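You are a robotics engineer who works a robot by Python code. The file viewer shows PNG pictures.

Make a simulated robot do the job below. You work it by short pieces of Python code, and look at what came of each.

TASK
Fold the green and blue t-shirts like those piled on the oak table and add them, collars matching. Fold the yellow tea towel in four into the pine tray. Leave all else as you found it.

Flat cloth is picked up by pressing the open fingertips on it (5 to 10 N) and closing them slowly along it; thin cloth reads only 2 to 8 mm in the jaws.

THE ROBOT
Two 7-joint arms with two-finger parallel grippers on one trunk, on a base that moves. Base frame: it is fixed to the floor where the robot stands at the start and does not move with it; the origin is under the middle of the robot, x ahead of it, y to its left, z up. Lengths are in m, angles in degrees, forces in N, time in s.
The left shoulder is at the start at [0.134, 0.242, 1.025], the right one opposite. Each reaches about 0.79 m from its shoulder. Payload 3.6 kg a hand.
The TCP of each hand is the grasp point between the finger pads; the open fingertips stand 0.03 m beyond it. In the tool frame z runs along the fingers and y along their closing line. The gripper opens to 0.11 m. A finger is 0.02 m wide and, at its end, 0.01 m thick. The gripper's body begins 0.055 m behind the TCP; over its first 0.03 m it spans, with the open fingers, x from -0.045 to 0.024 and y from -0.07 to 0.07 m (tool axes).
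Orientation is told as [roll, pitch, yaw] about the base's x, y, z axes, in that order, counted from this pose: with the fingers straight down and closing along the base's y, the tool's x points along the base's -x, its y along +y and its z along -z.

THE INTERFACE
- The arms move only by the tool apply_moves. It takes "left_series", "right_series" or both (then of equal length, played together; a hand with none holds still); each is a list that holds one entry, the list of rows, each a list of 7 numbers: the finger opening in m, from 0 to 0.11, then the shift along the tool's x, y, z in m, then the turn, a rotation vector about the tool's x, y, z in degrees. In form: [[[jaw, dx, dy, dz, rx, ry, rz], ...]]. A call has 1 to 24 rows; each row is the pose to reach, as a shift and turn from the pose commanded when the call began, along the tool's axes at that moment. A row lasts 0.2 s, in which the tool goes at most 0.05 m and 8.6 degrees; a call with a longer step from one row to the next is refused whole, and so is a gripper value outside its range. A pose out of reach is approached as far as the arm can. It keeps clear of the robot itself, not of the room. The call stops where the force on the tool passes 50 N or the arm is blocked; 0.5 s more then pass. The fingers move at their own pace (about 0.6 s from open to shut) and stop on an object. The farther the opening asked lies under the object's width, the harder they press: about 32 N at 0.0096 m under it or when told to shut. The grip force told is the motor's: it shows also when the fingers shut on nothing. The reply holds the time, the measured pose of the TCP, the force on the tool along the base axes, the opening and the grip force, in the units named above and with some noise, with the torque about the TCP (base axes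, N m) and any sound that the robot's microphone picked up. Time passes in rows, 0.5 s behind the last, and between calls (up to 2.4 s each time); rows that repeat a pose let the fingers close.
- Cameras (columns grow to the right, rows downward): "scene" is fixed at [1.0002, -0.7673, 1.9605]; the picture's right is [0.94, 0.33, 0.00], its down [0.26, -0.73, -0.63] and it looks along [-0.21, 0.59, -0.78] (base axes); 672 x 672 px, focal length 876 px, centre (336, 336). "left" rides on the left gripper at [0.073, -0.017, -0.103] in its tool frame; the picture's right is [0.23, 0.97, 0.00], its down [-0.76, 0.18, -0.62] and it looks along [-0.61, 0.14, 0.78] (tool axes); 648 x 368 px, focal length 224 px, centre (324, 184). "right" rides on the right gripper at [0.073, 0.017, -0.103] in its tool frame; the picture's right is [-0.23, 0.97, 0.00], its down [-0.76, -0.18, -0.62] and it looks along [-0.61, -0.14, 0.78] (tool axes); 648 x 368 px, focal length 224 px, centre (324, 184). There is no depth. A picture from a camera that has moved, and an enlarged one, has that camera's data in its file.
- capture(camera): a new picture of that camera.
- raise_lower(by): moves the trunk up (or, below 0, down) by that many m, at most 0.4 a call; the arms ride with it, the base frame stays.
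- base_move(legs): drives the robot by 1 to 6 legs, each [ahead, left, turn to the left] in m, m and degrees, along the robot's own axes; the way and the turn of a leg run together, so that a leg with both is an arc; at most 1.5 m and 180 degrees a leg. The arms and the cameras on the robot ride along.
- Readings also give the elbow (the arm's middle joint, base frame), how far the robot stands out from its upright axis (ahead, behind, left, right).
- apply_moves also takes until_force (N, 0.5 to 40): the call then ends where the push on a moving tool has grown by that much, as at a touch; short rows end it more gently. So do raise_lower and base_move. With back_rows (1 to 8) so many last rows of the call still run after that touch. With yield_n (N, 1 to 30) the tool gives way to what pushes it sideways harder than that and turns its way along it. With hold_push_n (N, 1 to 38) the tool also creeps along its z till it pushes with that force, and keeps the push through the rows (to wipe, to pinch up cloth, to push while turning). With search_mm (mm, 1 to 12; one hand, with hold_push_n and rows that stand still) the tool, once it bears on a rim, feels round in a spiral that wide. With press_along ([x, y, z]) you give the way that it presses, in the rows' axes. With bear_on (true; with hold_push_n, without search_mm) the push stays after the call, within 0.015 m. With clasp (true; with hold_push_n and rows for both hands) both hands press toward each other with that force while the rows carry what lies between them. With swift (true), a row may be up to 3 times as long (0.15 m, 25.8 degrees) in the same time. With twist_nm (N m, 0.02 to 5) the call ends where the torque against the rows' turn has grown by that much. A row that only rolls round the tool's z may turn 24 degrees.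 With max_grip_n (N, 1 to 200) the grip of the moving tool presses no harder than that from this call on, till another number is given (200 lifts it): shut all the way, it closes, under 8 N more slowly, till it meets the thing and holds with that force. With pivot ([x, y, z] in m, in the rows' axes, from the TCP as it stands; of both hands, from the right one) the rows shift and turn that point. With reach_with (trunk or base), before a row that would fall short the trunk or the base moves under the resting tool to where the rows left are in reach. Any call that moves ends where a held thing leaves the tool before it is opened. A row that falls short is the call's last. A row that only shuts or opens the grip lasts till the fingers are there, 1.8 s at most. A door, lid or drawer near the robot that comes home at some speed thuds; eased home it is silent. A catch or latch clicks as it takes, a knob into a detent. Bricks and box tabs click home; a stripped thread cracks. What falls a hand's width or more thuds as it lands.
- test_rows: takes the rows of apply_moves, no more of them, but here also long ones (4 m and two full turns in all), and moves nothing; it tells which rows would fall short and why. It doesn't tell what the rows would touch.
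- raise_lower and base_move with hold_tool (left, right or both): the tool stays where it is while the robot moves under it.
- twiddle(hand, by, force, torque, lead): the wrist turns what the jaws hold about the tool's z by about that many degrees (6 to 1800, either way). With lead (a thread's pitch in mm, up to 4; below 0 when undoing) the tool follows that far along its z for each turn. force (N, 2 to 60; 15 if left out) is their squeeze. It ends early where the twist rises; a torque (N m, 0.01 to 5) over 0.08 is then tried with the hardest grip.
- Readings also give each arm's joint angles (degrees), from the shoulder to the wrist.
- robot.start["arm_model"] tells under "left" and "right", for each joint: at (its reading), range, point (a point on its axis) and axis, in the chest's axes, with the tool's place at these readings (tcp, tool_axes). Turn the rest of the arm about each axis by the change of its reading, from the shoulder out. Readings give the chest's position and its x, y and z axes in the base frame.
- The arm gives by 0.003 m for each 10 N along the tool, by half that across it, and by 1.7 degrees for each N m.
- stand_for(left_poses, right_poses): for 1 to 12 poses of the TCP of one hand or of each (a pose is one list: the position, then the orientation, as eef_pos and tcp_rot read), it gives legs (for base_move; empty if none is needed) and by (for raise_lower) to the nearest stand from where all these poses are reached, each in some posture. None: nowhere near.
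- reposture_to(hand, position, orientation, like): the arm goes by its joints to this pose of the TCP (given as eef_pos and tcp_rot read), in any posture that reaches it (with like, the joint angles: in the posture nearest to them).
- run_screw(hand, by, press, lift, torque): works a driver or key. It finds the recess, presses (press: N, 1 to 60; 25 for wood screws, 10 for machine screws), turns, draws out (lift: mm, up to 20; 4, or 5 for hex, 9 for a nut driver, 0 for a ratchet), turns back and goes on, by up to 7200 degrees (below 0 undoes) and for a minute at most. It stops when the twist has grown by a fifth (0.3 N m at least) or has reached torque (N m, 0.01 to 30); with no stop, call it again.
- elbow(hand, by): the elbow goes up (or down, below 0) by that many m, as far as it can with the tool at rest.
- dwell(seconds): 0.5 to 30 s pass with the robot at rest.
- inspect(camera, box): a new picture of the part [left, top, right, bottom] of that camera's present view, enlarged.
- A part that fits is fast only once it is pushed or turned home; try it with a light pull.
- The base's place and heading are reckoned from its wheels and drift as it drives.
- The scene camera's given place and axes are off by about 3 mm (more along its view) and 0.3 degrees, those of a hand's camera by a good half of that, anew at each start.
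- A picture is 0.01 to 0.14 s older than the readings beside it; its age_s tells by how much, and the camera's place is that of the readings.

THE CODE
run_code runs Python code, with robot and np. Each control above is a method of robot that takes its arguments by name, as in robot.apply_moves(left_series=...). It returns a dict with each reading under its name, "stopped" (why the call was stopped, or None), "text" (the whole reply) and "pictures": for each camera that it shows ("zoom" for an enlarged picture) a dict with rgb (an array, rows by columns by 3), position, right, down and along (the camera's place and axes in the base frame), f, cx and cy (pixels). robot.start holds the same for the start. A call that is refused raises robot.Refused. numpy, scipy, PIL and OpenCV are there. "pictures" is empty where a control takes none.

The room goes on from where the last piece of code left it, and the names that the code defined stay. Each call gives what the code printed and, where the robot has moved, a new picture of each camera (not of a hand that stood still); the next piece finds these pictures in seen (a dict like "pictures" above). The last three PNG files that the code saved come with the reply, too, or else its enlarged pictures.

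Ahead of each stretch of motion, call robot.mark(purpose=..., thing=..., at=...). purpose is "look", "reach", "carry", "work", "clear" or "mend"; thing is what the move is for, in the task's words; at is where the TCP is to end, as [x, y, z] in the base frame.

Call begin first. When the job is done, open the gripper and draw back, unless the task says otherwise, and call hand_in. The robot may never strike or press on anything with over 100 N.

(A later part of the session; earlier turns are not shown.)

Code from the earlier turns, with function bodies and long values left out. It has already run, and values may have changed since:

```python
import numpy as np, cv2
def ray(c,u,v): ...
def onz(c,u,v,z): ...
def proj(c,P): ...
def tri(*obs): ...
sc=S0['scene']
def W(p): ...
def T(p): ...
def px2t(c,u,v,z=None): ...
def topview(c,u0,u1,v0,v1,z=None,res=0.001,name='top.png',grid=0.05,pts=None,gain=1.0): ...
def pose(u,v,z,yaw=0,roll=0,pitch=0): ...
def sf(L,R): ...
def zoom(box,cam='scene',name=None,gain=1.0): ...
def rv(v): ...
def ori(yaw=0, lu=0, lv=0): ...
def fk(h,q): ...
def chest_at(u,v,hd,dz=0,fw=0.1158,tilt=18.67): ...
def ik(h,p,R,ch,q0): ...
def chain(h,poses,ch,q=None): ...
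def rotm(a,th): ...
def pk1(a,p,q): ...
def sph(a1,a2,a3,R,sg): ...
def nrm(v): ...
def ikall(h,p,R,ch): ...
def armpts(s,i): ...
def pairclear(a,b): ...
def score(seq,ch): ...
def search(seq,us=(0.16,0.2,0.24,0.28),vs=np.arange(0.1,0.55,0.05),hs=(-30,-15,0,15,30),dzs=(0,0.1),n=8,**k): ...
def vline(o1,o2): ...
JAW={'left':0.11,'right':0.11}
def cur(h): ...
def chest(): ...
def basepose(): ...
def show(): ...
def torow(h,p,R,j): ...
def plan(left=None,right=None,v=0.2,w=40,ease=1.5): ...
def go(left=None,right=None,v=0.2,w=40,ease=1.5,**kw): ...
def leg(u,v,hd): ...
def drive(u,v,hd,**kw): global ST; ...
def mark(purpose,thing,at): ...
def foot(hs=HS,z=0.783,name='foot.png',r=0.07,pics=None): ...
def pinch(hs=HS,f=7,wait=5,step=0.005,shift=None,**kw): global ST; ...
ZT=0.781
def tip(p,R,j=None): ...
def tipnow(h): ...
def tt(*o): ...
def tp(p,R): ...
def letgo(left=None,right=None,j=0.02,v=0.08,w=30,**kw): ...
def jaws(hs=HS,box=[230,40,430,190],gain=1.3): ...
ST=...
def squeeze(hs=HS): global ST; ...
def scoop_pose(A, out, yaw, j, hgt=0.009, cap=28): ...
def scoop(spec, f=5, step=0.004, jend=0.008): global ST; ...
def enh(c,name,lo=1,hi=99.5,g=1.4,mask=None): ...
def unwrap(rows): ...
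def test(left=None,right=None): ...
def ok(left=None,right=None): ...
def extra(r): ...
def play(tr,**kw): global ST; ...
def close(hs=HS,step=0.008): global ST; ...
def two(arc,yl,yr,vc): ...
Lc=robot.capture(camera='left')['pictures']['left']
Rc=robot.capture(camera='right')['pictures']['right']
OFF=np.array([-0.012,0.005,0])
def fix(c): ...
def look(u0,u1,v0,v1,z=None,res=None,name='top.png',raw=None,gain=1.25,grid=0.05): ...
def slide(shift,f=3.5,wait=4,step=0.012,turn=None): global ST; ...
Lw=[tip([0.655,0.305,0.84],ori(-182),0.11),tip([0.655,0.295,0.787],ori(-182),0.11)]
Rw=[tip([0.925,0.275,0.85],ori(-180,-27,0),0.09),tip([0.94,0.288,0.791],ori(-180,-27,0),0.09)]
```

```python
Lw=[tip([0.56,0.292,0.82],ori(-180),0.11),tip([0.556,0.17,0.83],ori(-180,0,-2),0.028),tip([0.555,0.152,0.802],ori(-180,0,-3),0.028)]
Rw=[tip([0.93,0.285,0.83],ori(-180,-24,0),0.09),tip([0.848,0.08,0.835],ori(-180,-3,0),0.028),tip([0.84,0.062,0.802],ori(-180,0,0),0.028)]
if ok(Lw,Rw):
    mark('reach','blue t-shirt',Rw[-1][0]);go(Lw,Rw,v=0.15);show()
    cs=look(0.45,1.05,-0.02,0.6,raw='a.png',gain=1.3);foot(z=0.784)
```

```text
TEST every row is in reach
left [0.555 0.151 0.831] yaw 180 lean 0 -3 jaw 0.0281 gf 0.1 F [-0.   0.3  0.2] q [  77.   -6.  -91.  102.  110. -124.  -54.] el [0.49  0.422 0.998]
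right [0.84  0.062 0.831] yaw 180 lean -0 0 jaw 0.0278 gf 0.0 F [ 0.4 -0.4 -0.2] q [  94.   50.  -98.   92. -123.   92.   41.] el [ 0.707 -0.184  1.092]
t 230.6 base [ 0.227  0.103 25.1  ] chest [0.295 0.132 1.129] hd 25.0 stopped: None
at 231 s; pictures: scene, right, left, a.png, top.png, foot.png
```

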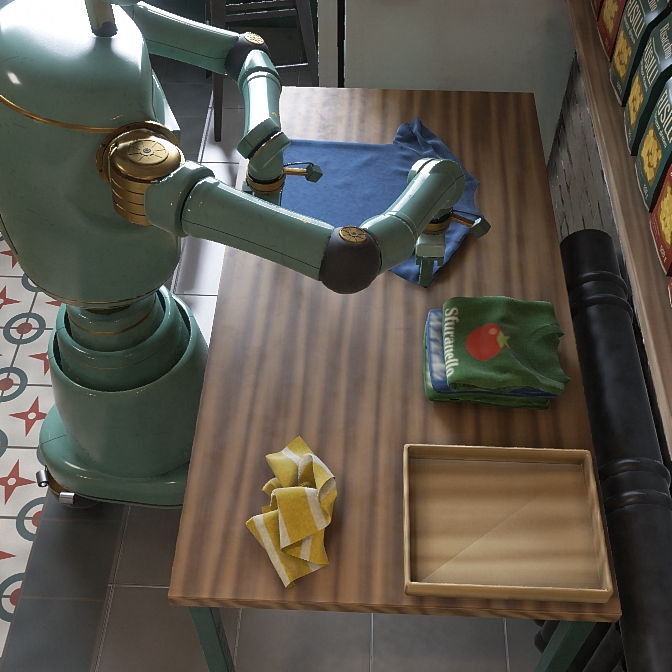

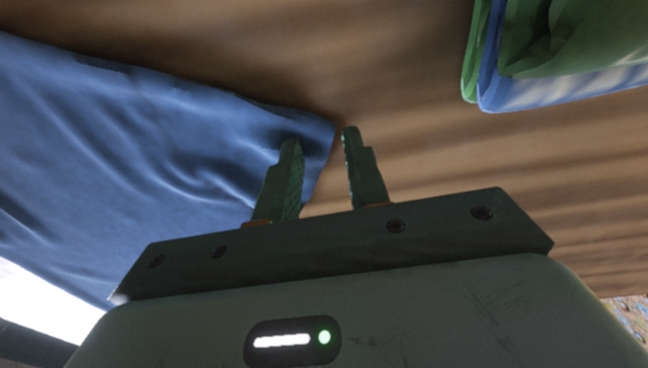

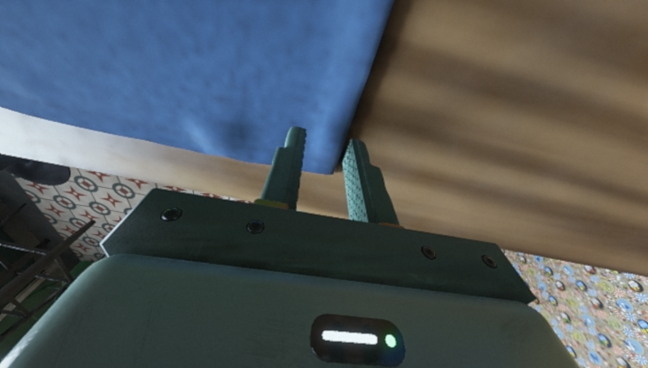

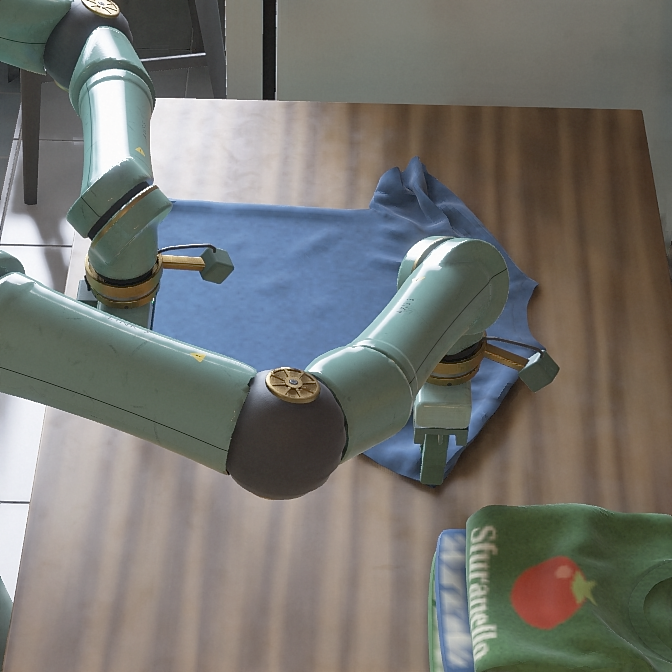

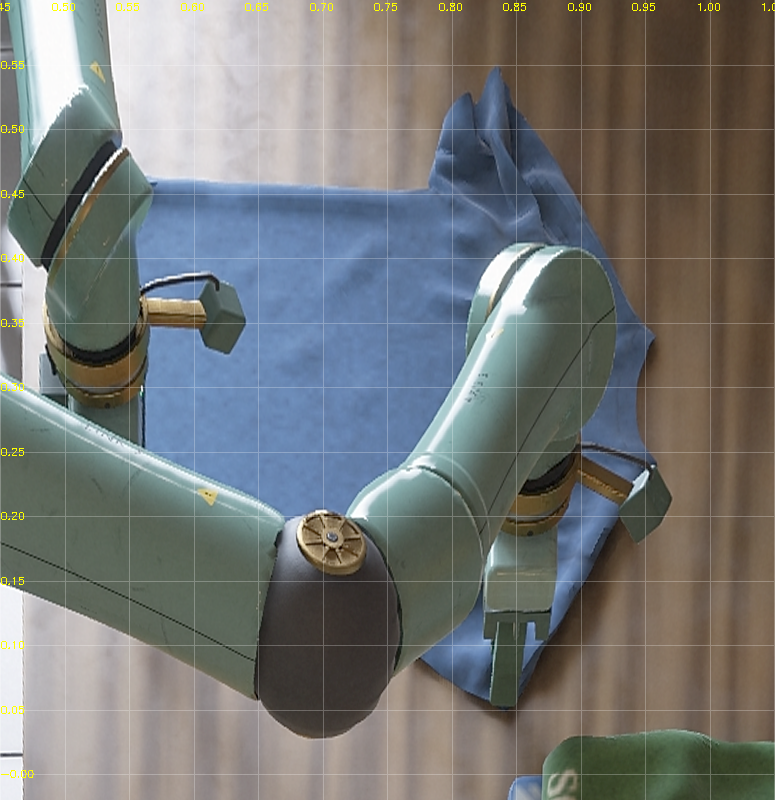

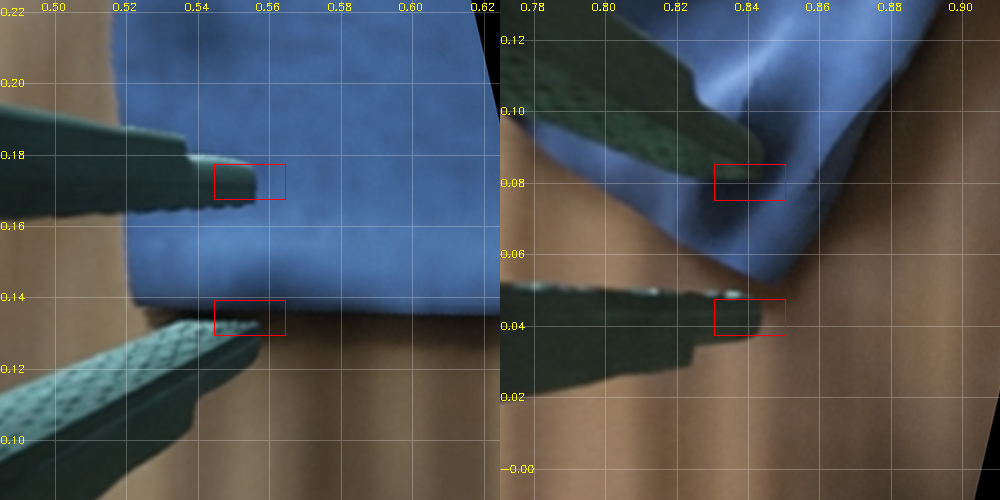

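```python
go([tip([0.545,0.146,0.786],ori(-180,0,-3))],[tip([0.843,0.062,0.785],ori(-180,0,-2))],v=0.06)
pinch(wait=2,f=6,shift={'left':[0,0.012,0],'right':[0,0.012,0]})
Lw=[tip([0.545,0.172,0.812],ori(-180,0,10)),tip([0.545,0.205,0.832],ori(-180,0,25)),tip([0.545,0.238,0.823],ori(-180,0,38)),tip([0.545,0.251,0.805],ori(-180,0,45))]
Rw=[tip([0.843,0.11,0.852],ori(-180,-6,10)),tip([0.843,0.20,0.885],ori(-180,-13,20)),tip([0.843,0.285,0.857],ori(-180,-20,28)),tip([0.843,0.32,0.808],ori(-180,-25,33))]
if min(ST['left_grip_width'],ST['right_grip_width'])>0.001 and ok(Lw,Rw):
    mark('work','blue t-shirt',Rw[-1][0]);go(Lw,Rw,v=0.11,w=25);show()
    cs=look(0.48,1.0,0.1,0.56,raw='a.png',gain=1.3)
```

```text
left [0.544 0.156 0.813] yaw 180 lean -0 -3 jaw 0.0053 gf 3.5 F [-0.7 -1.   4.2] q [  75.   -4.  -92.  104.  106. -123.  -55.] el [0.481 0.429 0.985]
right [0.843 0.073 0.812] yaw -180 lean -0 -2 jaw 0.0024 gf 31.8 F [ 0.2 -1.8  6. ] q [  91.   48.  -96.   89. -122.   87.   41.] el [ 0.708 -0.179  1.079]
t 233.9 base [ 0.227  0.103 25.1  ] chest [0.294 0.132 1.129] hd 25.0 stopped: None
TEST right hand would fall short: row 4 (row 4: joint 2 at its end (1 is at the shoulder); short by 0.044 m and 5.0 degrees; the last pose is in reach with the trunk moved by -0.2 m; with reach_with the robot looks for a place from which the rows are in reach)
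at 234 s; pictures: scene, right, left
```

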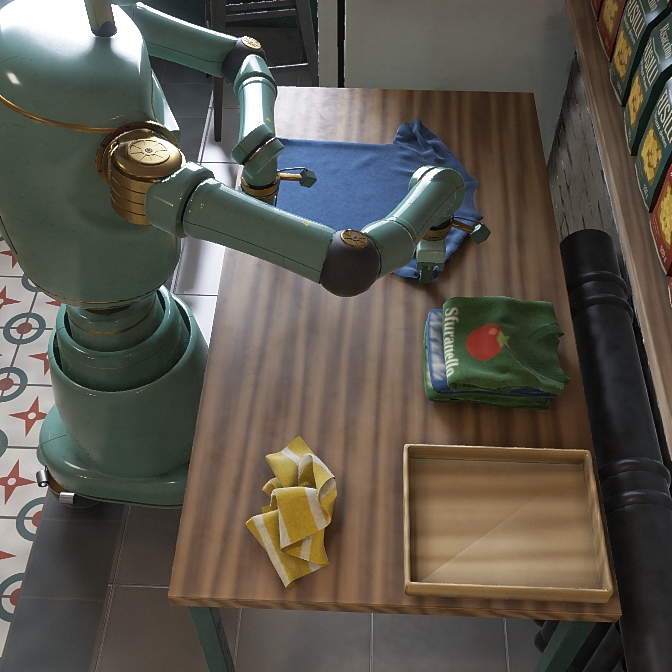

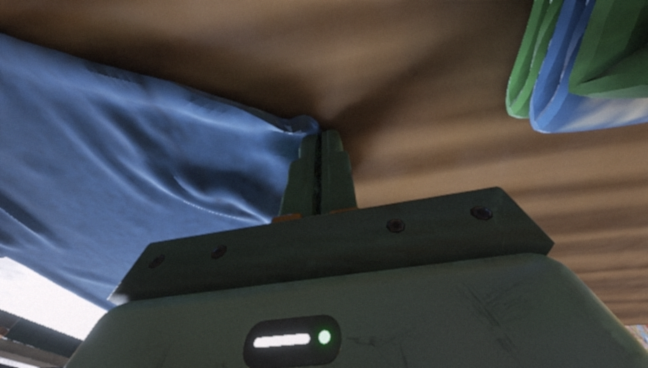

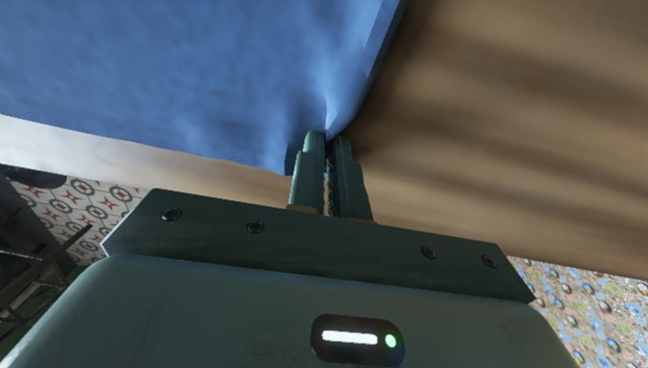

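```python
Lw=[tip([0.545,0.172,0.812],ori(-180,4,12)),tip([0.545,0.205,0.83],ori(-180,10,30)),tip([0.545,0.238,0.823],ori(-180,8,38)),tip([0.545,0.251,0.805],ori(-180,5,45))]
Rw=[tip([0.843,0.11,0.852],ori(-180,0,10)),tip([0.843,0.20,0.882],ori(-180,-4,20)),tip([0.843,0.285,0.857],ori(-180,-8,33)),tip([0.843,0.32,0.808],ori(-180,-12,42))]
if ok(Lw[:2],Rw[:2]):
    mark('work','blue t-shirt',Rw[-1][0]);go(Lw[:2],Rw[:2],v=0.11,w=25)
    drive(0.26,0.225,30,hold_tool='both');show()
    if ok(Lw[2:],Rw[2:]): go(Lw[2:],Rw[2:],v=0.11,w=25);show()
    cs=look(0.48,1.0,0.1,0.56,raw='a.png',gain=1.3)
```

```text
TEST every row is in reach
left [0.55  0.219 0.854] yaw -177 lean 9 30 jaw 0.0019 gf 31.7 F [ 0.1  0.2 -0.2] q [  60.   -4.  -77.  106.  105. -106.  -76.] el [0.451 0.555 0.924]
right [0.84  0.209 0.907] yaw 179 lean -4 20 jaw 0.0022 gf 32.1 F [ 0.1 -0.  -0.1] q [ 113.   45. -112.  102. -130.  116.   46.] el [0.769 0.001 1.158]
t 239.7 base [ 0.261  0.221 30.   ] chest [0.326 0.259 1.128] hd 29.9 stopped: None
TEST every row is in reach
left [0.548 0.273 0.826] yaw -177 lean 5 45 jaw 0.0019 gf 31.9 F [-0.2 -0.1  0. ] q [ 46.  11. -66. 112. 100. -96. -99.] el [0.365 0.599 0.872]
right [0.837 0.341 0.83 ] yaw 174 lean -11 41 jaw 0.0022 gf 31.8 F [ 0.2 -0.2 -0.3] q [ 101.    4. -125.   59. -133.  125.   40.] el [0.731 0.219 1.103]
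t 242.3 base [ 0.261  0.221 30.   ] chest [0.326 0.259 1.128] hd 29.9 stopped: None
at 242 s; pictures: scene, right, left, a.png, top.png
```

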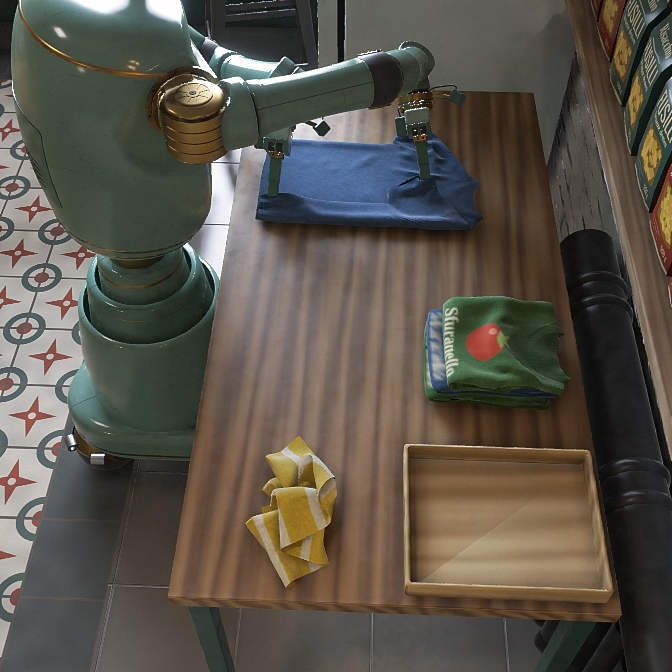

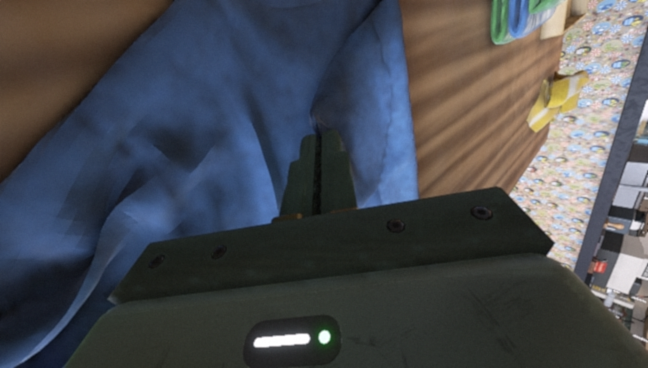

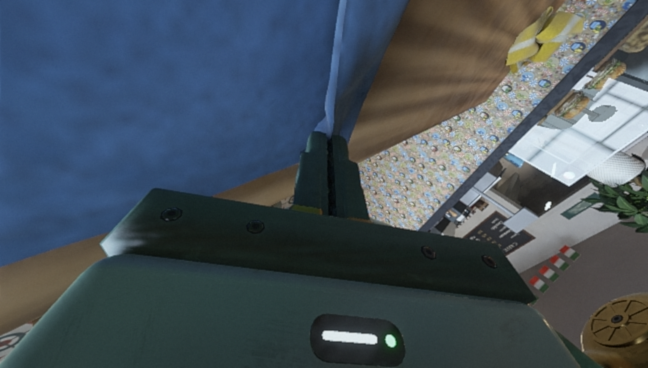

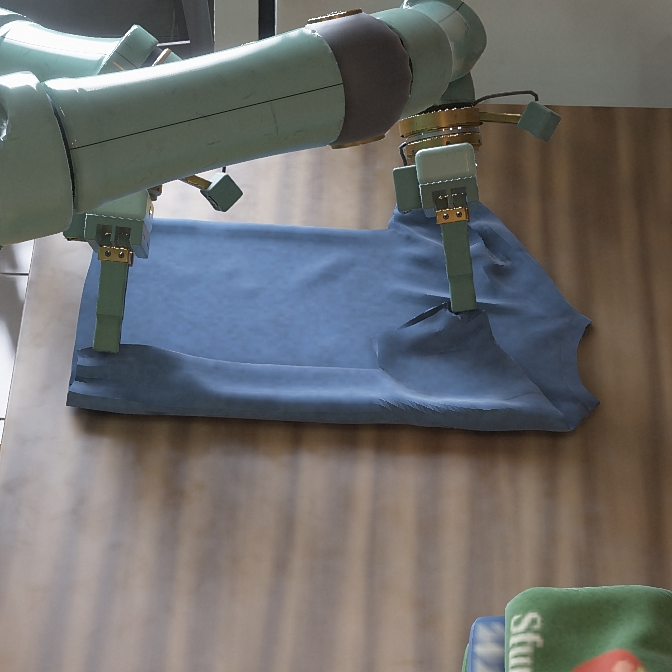

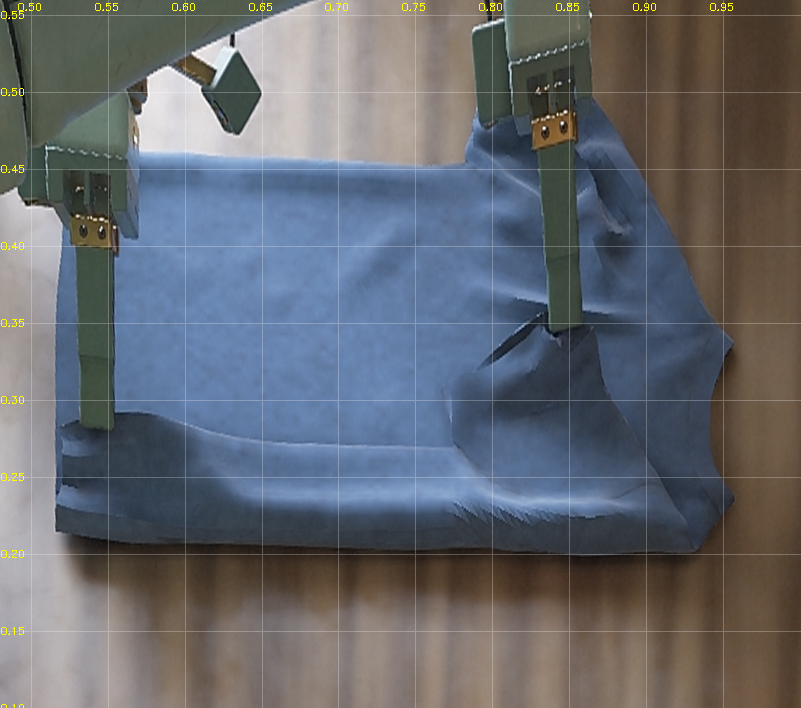

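```python
Lw=[tip([0.545,0.26,0.803],ori(-180,5,25)),tip([0.545,0.305,0.797],ori(-180,3,10)),tip([0.545,0.38,0.83],ori(-180,0,5),0.028),tip([0.548,0.447,0.81],ori(-180,0,3),0.028)]
Rw=[tip([0.843,0.33,0.805],ori(-180,-12,22)),tip([0.843,0.372,0.80],ori(-180,-12,8)),tip([0.835,0.45,0.84],ori(-170,-8,2),0.02),tip([0.828,0.515,0.825],ori(-160,-5,0),0.02)]
if ok(Lw,Rw):
    mark('clear','blue t-shirt',Rw[-1][0]);letgo(Lw,Rw,j=0.02,v=0.1,w=38);show()
    cs=look(0.48,1.0,0.15,0.6,raw='a.png',gain=1.3);foot(z=0.787,r=0.08)
```

```text
TEST every row is in reach
left [0.547 0.449 0.84 ] yaw -180 lean -0 3 jaw 0.029 gf 0.0 F [-0.2  0.1  0.1] q [  73.   25.  -80.  123.  110. -122.  -75.] el [0.394 0.702 0.987]
right [0.825 0.515 0.854] yaw -160 lean -5 0 jaw 0.0202 gf 0.0 F [ 0.  -0.3  0.4] q [  96.   -2.  -98.   44. -123.   96.   28.] el [0.711 0.247 1.089]
t 246.9 base [ 0.261  0.22  30.   ] chest [0.326 0.259 1.128] hd 29.9 stopped: None
at 247 s; pictures: scene, right, left, a.png, top.png, foot.png
```

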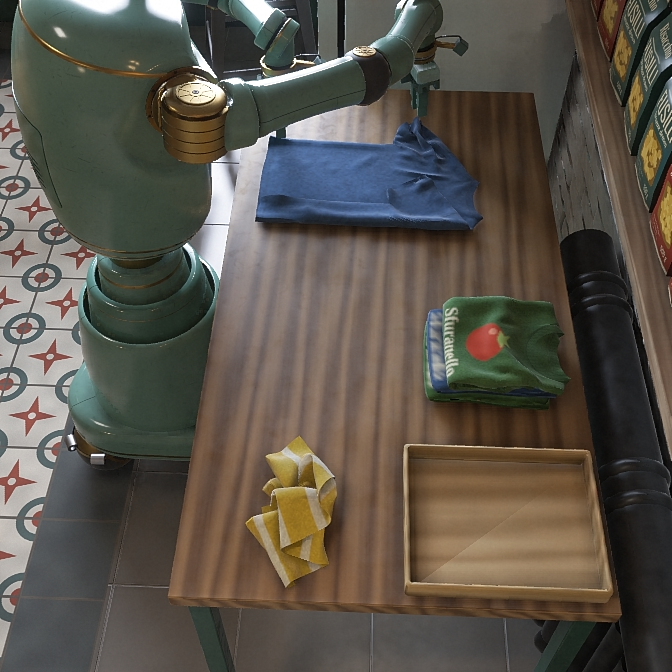

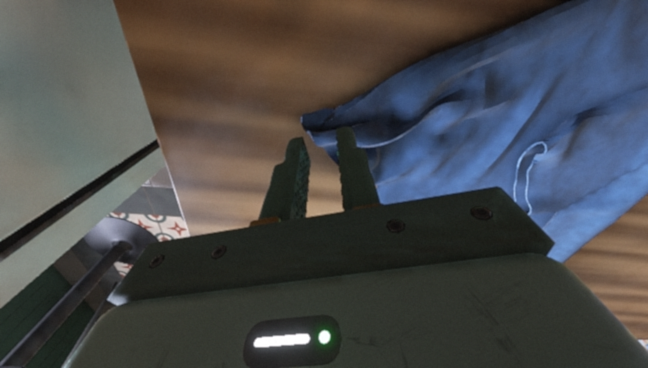

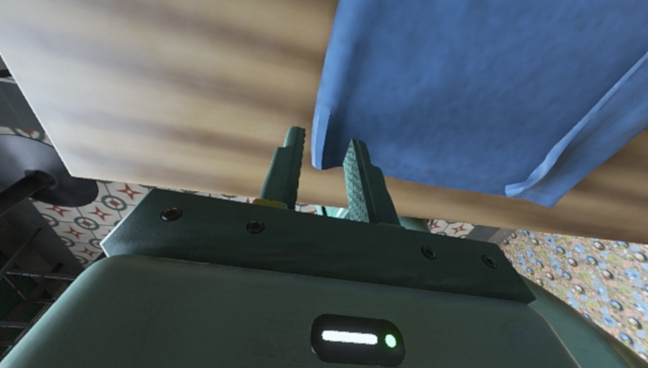

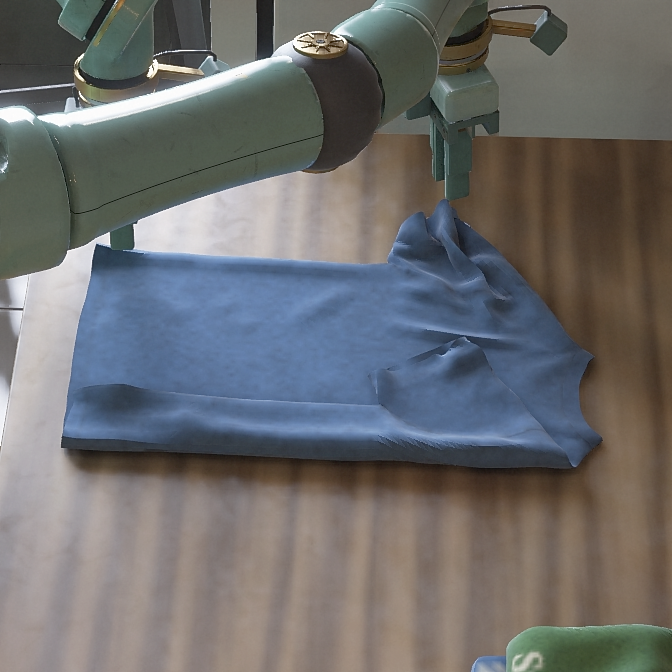

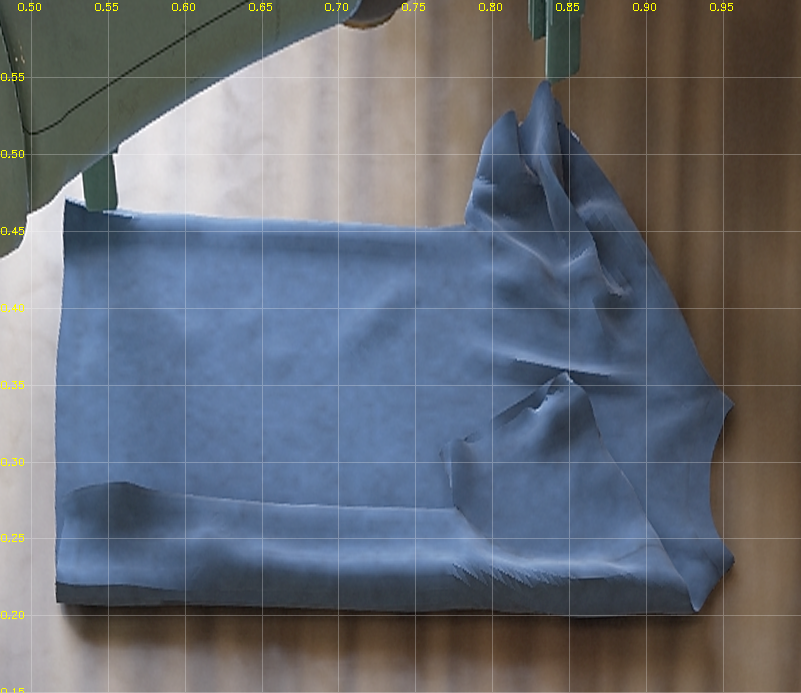

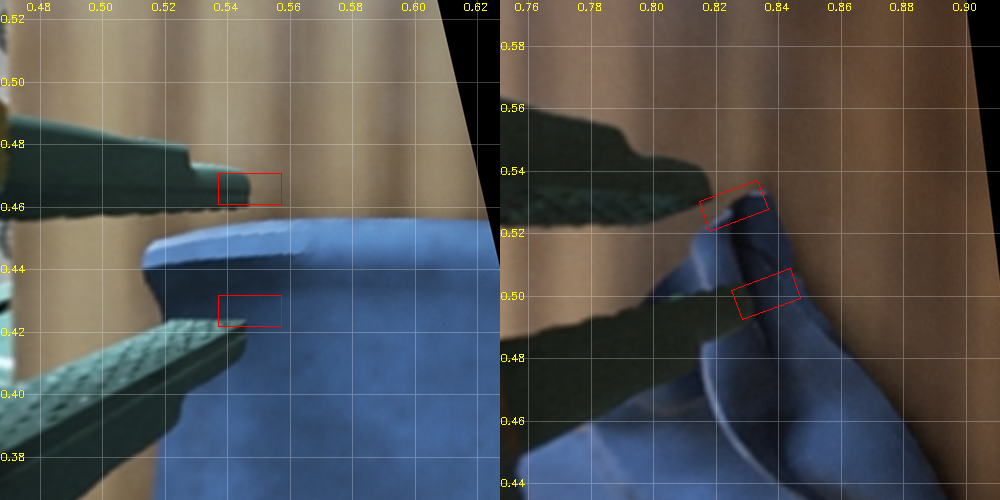

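```python
Rw=[tip([0.825,0.505,0.818],ori(-90,0,0),0.02),tip([0.824,0.503,0.788],ori(-70,0,0),0.02)]
if ok(None,Rw+[tip([0.824,0.503,0.778],ori(-70))]):
    mark('work','blue t-shirt',Rw[-1][0]);go(None,Rw,v=0.08,w=42)
    sh=cur('right')[1].T@np.array([-0.008,-0.003,0])
    rows=[[0.02,0,0,0,0,0,0]]*2+[[0.02+0.045*i/6,*(sh*i/6),0,0,0] for i in range(1,7)]
    ST=robot.apply_moves(right_series=[rows],hold_push_n=3);JAW['right']=0.065;show()
    mark('reach','blue t-shirt',[0.842,0.527,0.84])
    go(None,[tip([0.818,0.502,0.812],ori(-75),0.065),tip([0.84,0.525,0.812],ori(-180,-3,0),0.028)],v=0.08,w=42);show()
    cs=look(0.7,1.0,0.3,0.6,raw='a.png',name=None,gain=1.3);foot(z=0.785,r=0.08)
```

```text
TEST every row is in reach
left [0.547 0.449 0.841] yaw -180 lean -0 3 jaw 0.029 gf 0.0 F [0.  0.  0.1] q [  73.   25.  -80.  123.  110. -122.  -75.] el [0.395 0.702 0.987]
right [0.817 0.5   0.814] yaw -70 lean 0 0 jaw 0.0648 gf 0.1 F [-0.1  0.   2.5] q [  94.   -0. -104.   44. -112.   90.  -62.] el [0.716 0.239 1.077]
t 251.8 base [ 0.261  0.221 30.   ] chest [0.326 0.259 1.128] hd 29.9 stopped: None
left [0.547 0.449 0.841] yaw -180 lean -0 3 jaw 0.029 gf 0.1 F [-0.1  0.  -0.1] q [  73.   25.  -80.  123.  110. -122.  -75.] el [0.395 0.702 0.987]
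right [0.838 0.525 0.841] yaw 180 lean -3 -0 jaw 0.0295 gf 0.1 F [ 0.1 -0.3  0.3] q [  94.   -9.  -98.   26. -118.   94.   38.] el [0.684 0.277 1.08 ]
t 255.3 base [ 0.261  0.221 30.   ] chest [0.326 0.26  1.128] hd 29.9 stopped: None
at 255 s; pictures: scene, right, a.png, foot.png
```

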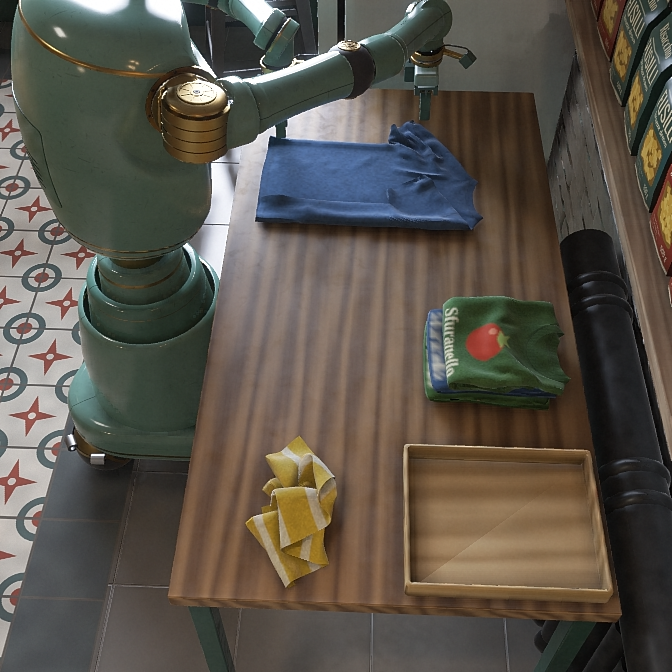

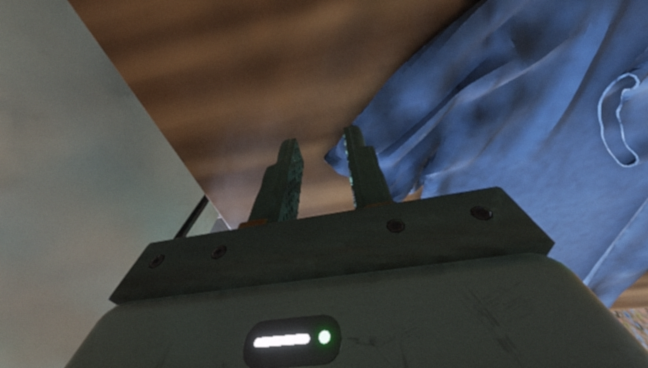

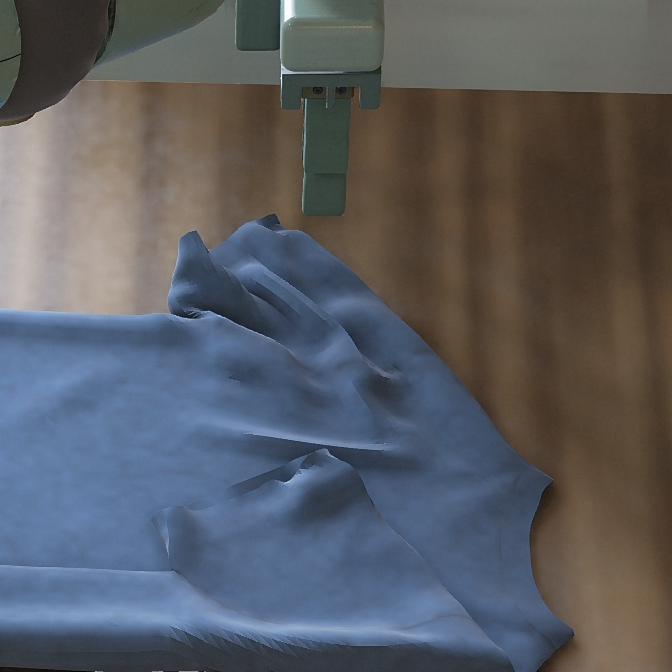

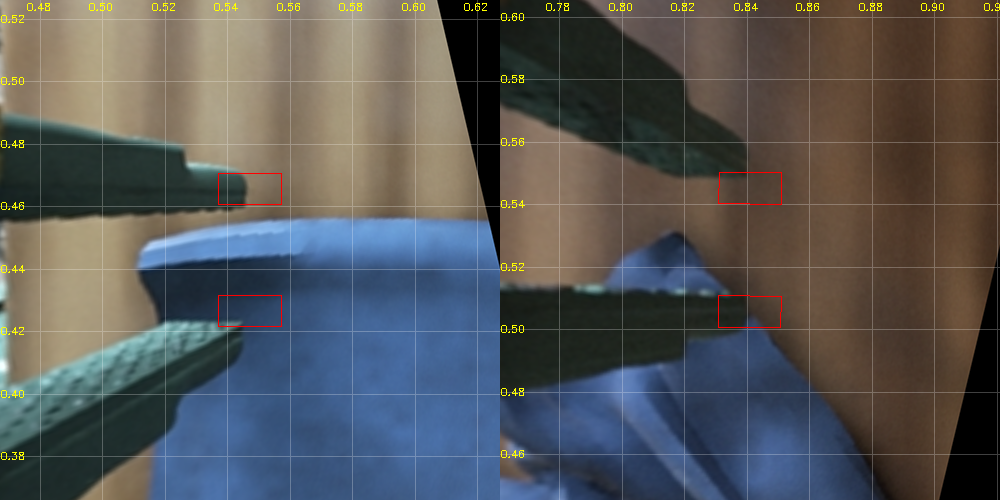

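```python
go([tip([0.538,0.444,0.786],ori(-180,0,3))],[tip([0.818,0.519,0.786],ori(-180,0,2))],v=0.06)
pinch(wait=2,f=6,shift={'left':[0,-0.012,0],'right':[0,-0.012,0]})
Rw=[tip([0.828,0.475,0.852],ori(-180,0,-10)),tip([0.838,0.385,0.885],ori(-180,0,-24)),tip([0.842,0.30,0.86],ori(-180,0,-36)),tip([0.843,0.264,0.812],ori(-180,0,-44))]
for lu,k in ((5,1.3),(12,1.2),(12,1),(14,0.8),(14,0.5)):
    Lw=[tip([0.538,0.419,0.812],ori(-180,lu*0.3,-5*k)),tip([0.538,0.388,0.83],ori(-180,lu*.7,-14*k)),tip([0.538,0.357,0.822],ori(-180,lu,-22*k)),tip([0.538,0.344,0.803],ori(-180,lu,-28*k))]
    if min(ST['left_grip_width'],ST['right_grip_width'])>0.001 and ok(Lw,Rw):
        mark('work','blue t-shirt',Rw[-1][0]);go(Lw,Rw,v=0.11,w=25);show()
        cs=look(0.48,1.0,0.1,0.56,raw='a.png',gain=1.3);break
```

```text
left [0.539 0.433 0.812] yaw -180 lean -0 3 jaw 0.005 gf 3.4 F [-0.2  2.   6.3] q [  69.   24.  -82.  122.  103. -120.  -75.] el [0.39  0.689 0.965]
right [0.818 0.509 0.813] yaw 180 lean -0 2 jaw 0.0026 gf 32.2 F [0.1 1.6 5.7] q [  92.   -5.  -99.   35. -118.   95.   42.] el [0.697 0.26  1.066]
t 258.9 base [ 0.261  0.221 30.   ] chest [0.325 0.259 1.128] hd 29.9 stopped: None
TEST every row is in reach
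left [0.54  0.326 0.826] yaw 178 lean 5 -36 jaw 0.0026 gf 32.2 F [0.  0.  0.1] q [  94.  -23. -113.   95.  138. -138.  -37.] el [0.531 0.486 1.075]
right [0.843 0.243 0.832] yaw -180 lean 0 -44 jaw 0.0026 gf 32.4 F [-0.4  0.1  0.3] q [ 66.  69. -74. 104. -90.  44.  37.] el [ 0.702 -0.129  1.051]
t 263.5 base [ 0.261  0.221 30.   ] chest [0.326 0.259 1.129] hd 29.9 stopped: None
at 264 s; pictures: scene, right, left, a.png, top.png
```

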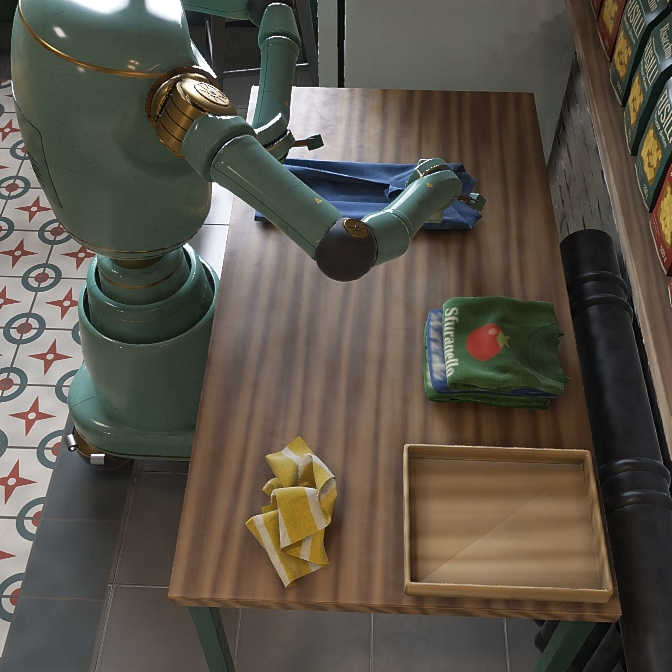

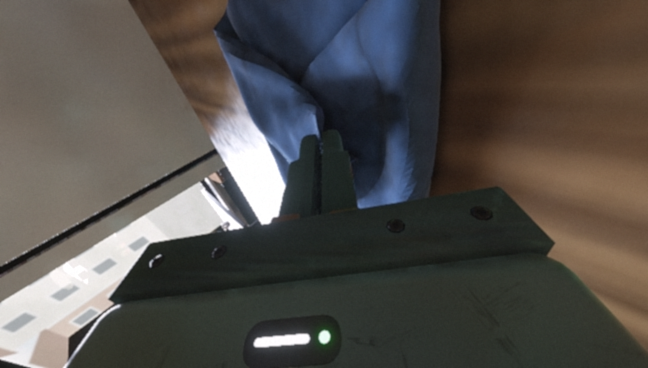

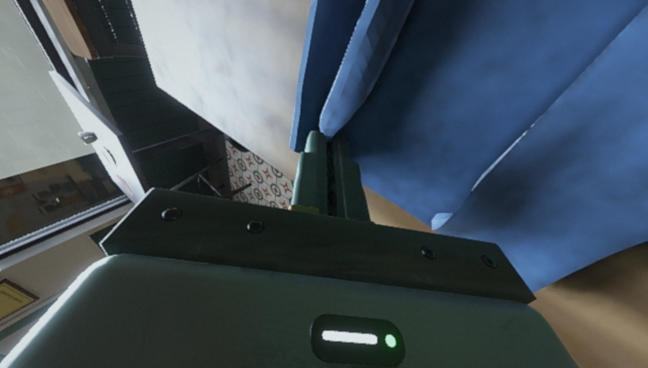

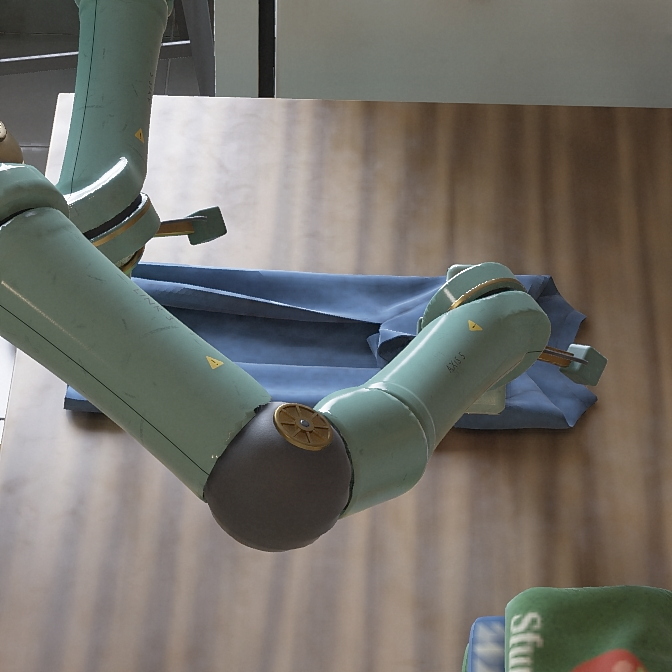

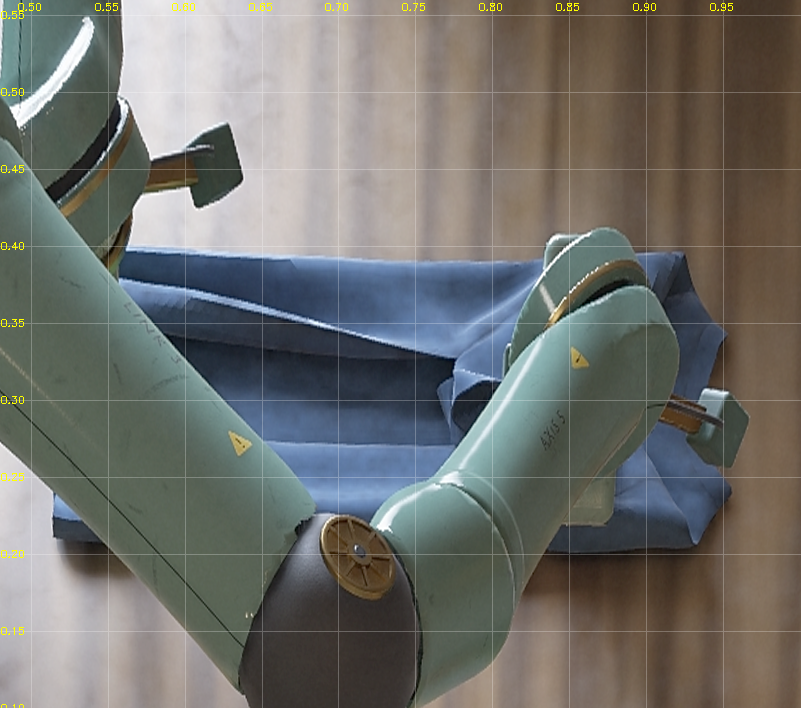

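```python
Lw=[tip([0.54,0.338,0.801],ori(-180,5,-16)),tip([0.545,0.296,0.797],ori(-180,5,-5)),tip([0.58,0.32,0.85],ori(-160,3,0)),tip([0.66,0.54,0.90],ori(-110))]
Rw=[tip([0.843,0.255,0.812],ori(-180,0,-30)),tip([0.843,0.215,0.807],ori(-180,0,-18)),tip([0.84,0.2,0.85],ori(-160,0,-5)),tip([0.85,0.22,0.90],ori(-110))]
if ok(Lw,Rw):
    mark('clear','blue t-shirt',Rw[-1][0]);letgo(Lw,Rw,v=0.12,w=40)
    mark('reach','blue t-shirt',[0.92,0.215,0.84]);drive(0.295,0.295,0);show()
    cs=look(0.48,1.0,0.1,0.5,raw='a.png',gain=1.3)
```

```text
TEST every row is in reach
left [0.8   0.371 0.929] yaw -140 lean 0 -0 jaw 0.0197 gf 0.0 F [-0.1  0.   0. ] q [  92.   23.  -78.   97.  124. -122.  -25.] el [0.685 0.634 1.081]
right [ 0.805 -0.     0.929] yaw -140 lean -0 -0 jaw 0.0197 gf 0.0 F [-0.2 -0.3  0.2] q [ 106.   56.  -96.  103. -122.  105.  -26.] el [ 0.585 -0.189  1.135]
t 270.8 base [ 0.296  0.297 -0.1  ] chest [0.371 0.296 1.128] hd -0.1 stopped: None
at 271 s; pictures: scene, right, left, a.png, top.png
```

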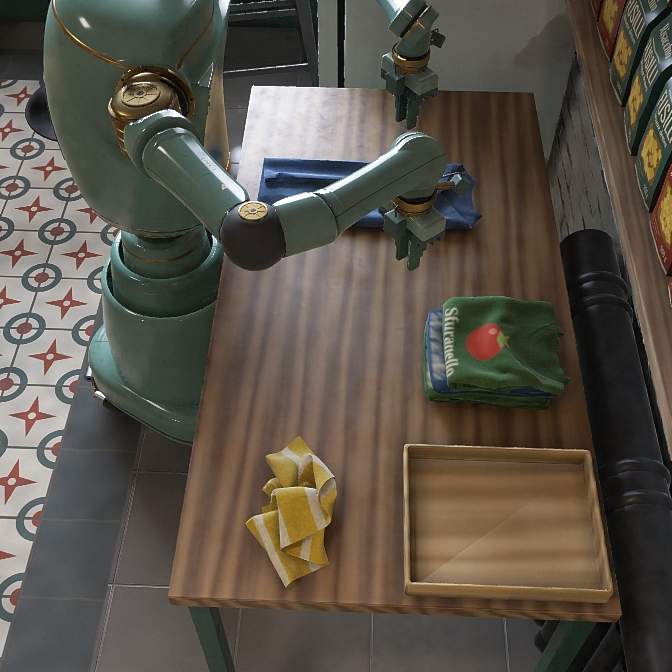

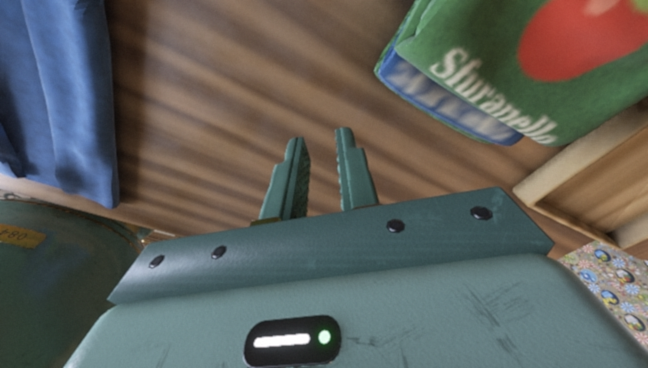

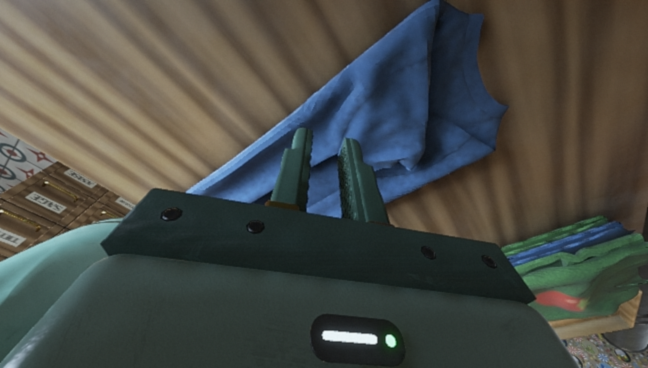

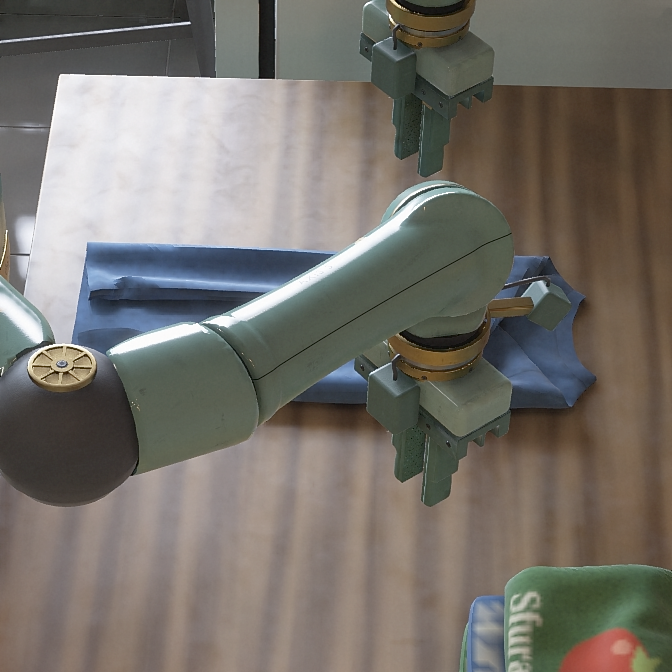

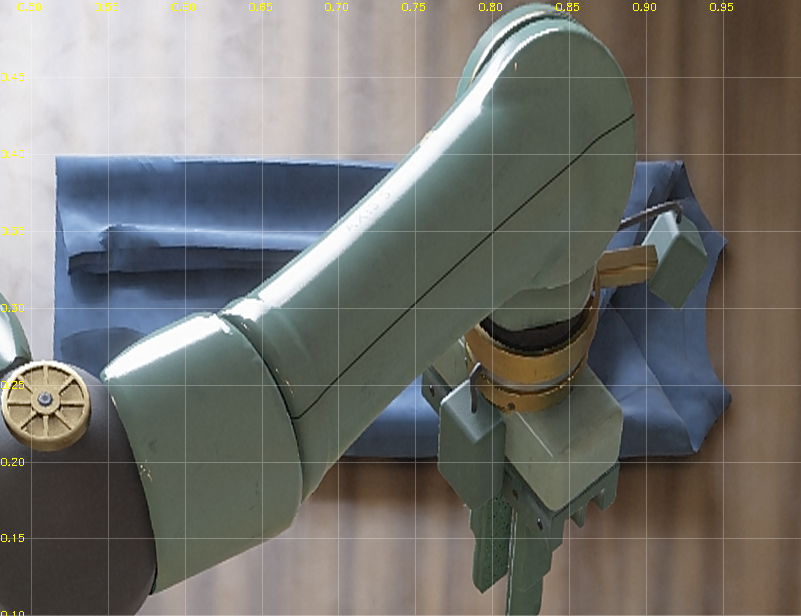

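```python
Lw=[tip([0.88,0.39,0.86],ori(-95,2,3),0.036),tip([0.912,0.377,0.808],ori(-72,4,2))]
Rw=[tip([0.89,0.17,0.87],ori(-115,2,-3),0.036),tip([0.92,0.218,0.808],ori(-108,4,-2))]
if ok(Lw+[tip([0.915,0.377,0.78],ori(-72,4,2))],Rw+[tip([0.925,0.218,0.78],ori(-108,4,-2))]):
    go(Lw,Rw,v=0.15);show();foot(z=0.787)
```

```text
TEST every row is in reach
left [0.914 0.378 0.837] yaw -72 lean 4 2 jaw 0.0355 gf 0.0 F [-0.2 -0.   0.1] q [  88.    8.  -82.   51.  114. -106.    4.] el [0.694 0.555 1.055]
right [0.922 0.218 0.838] yaw -108 lean 4 -2 jaw 0.0355 gf 0.1 F [ 0.1 -0.3  0.3] q [  95.    6.  -98.   45. -114.   97.  -62.] el [0.699 0.052 1.083]
t 273.6 base [ 0.296  0.297 -0.1  ] chest [0.371 0.297 1.128] hd -0.1 stopped: None
at 274 s; pictures: scene, right, left, foot.png
```

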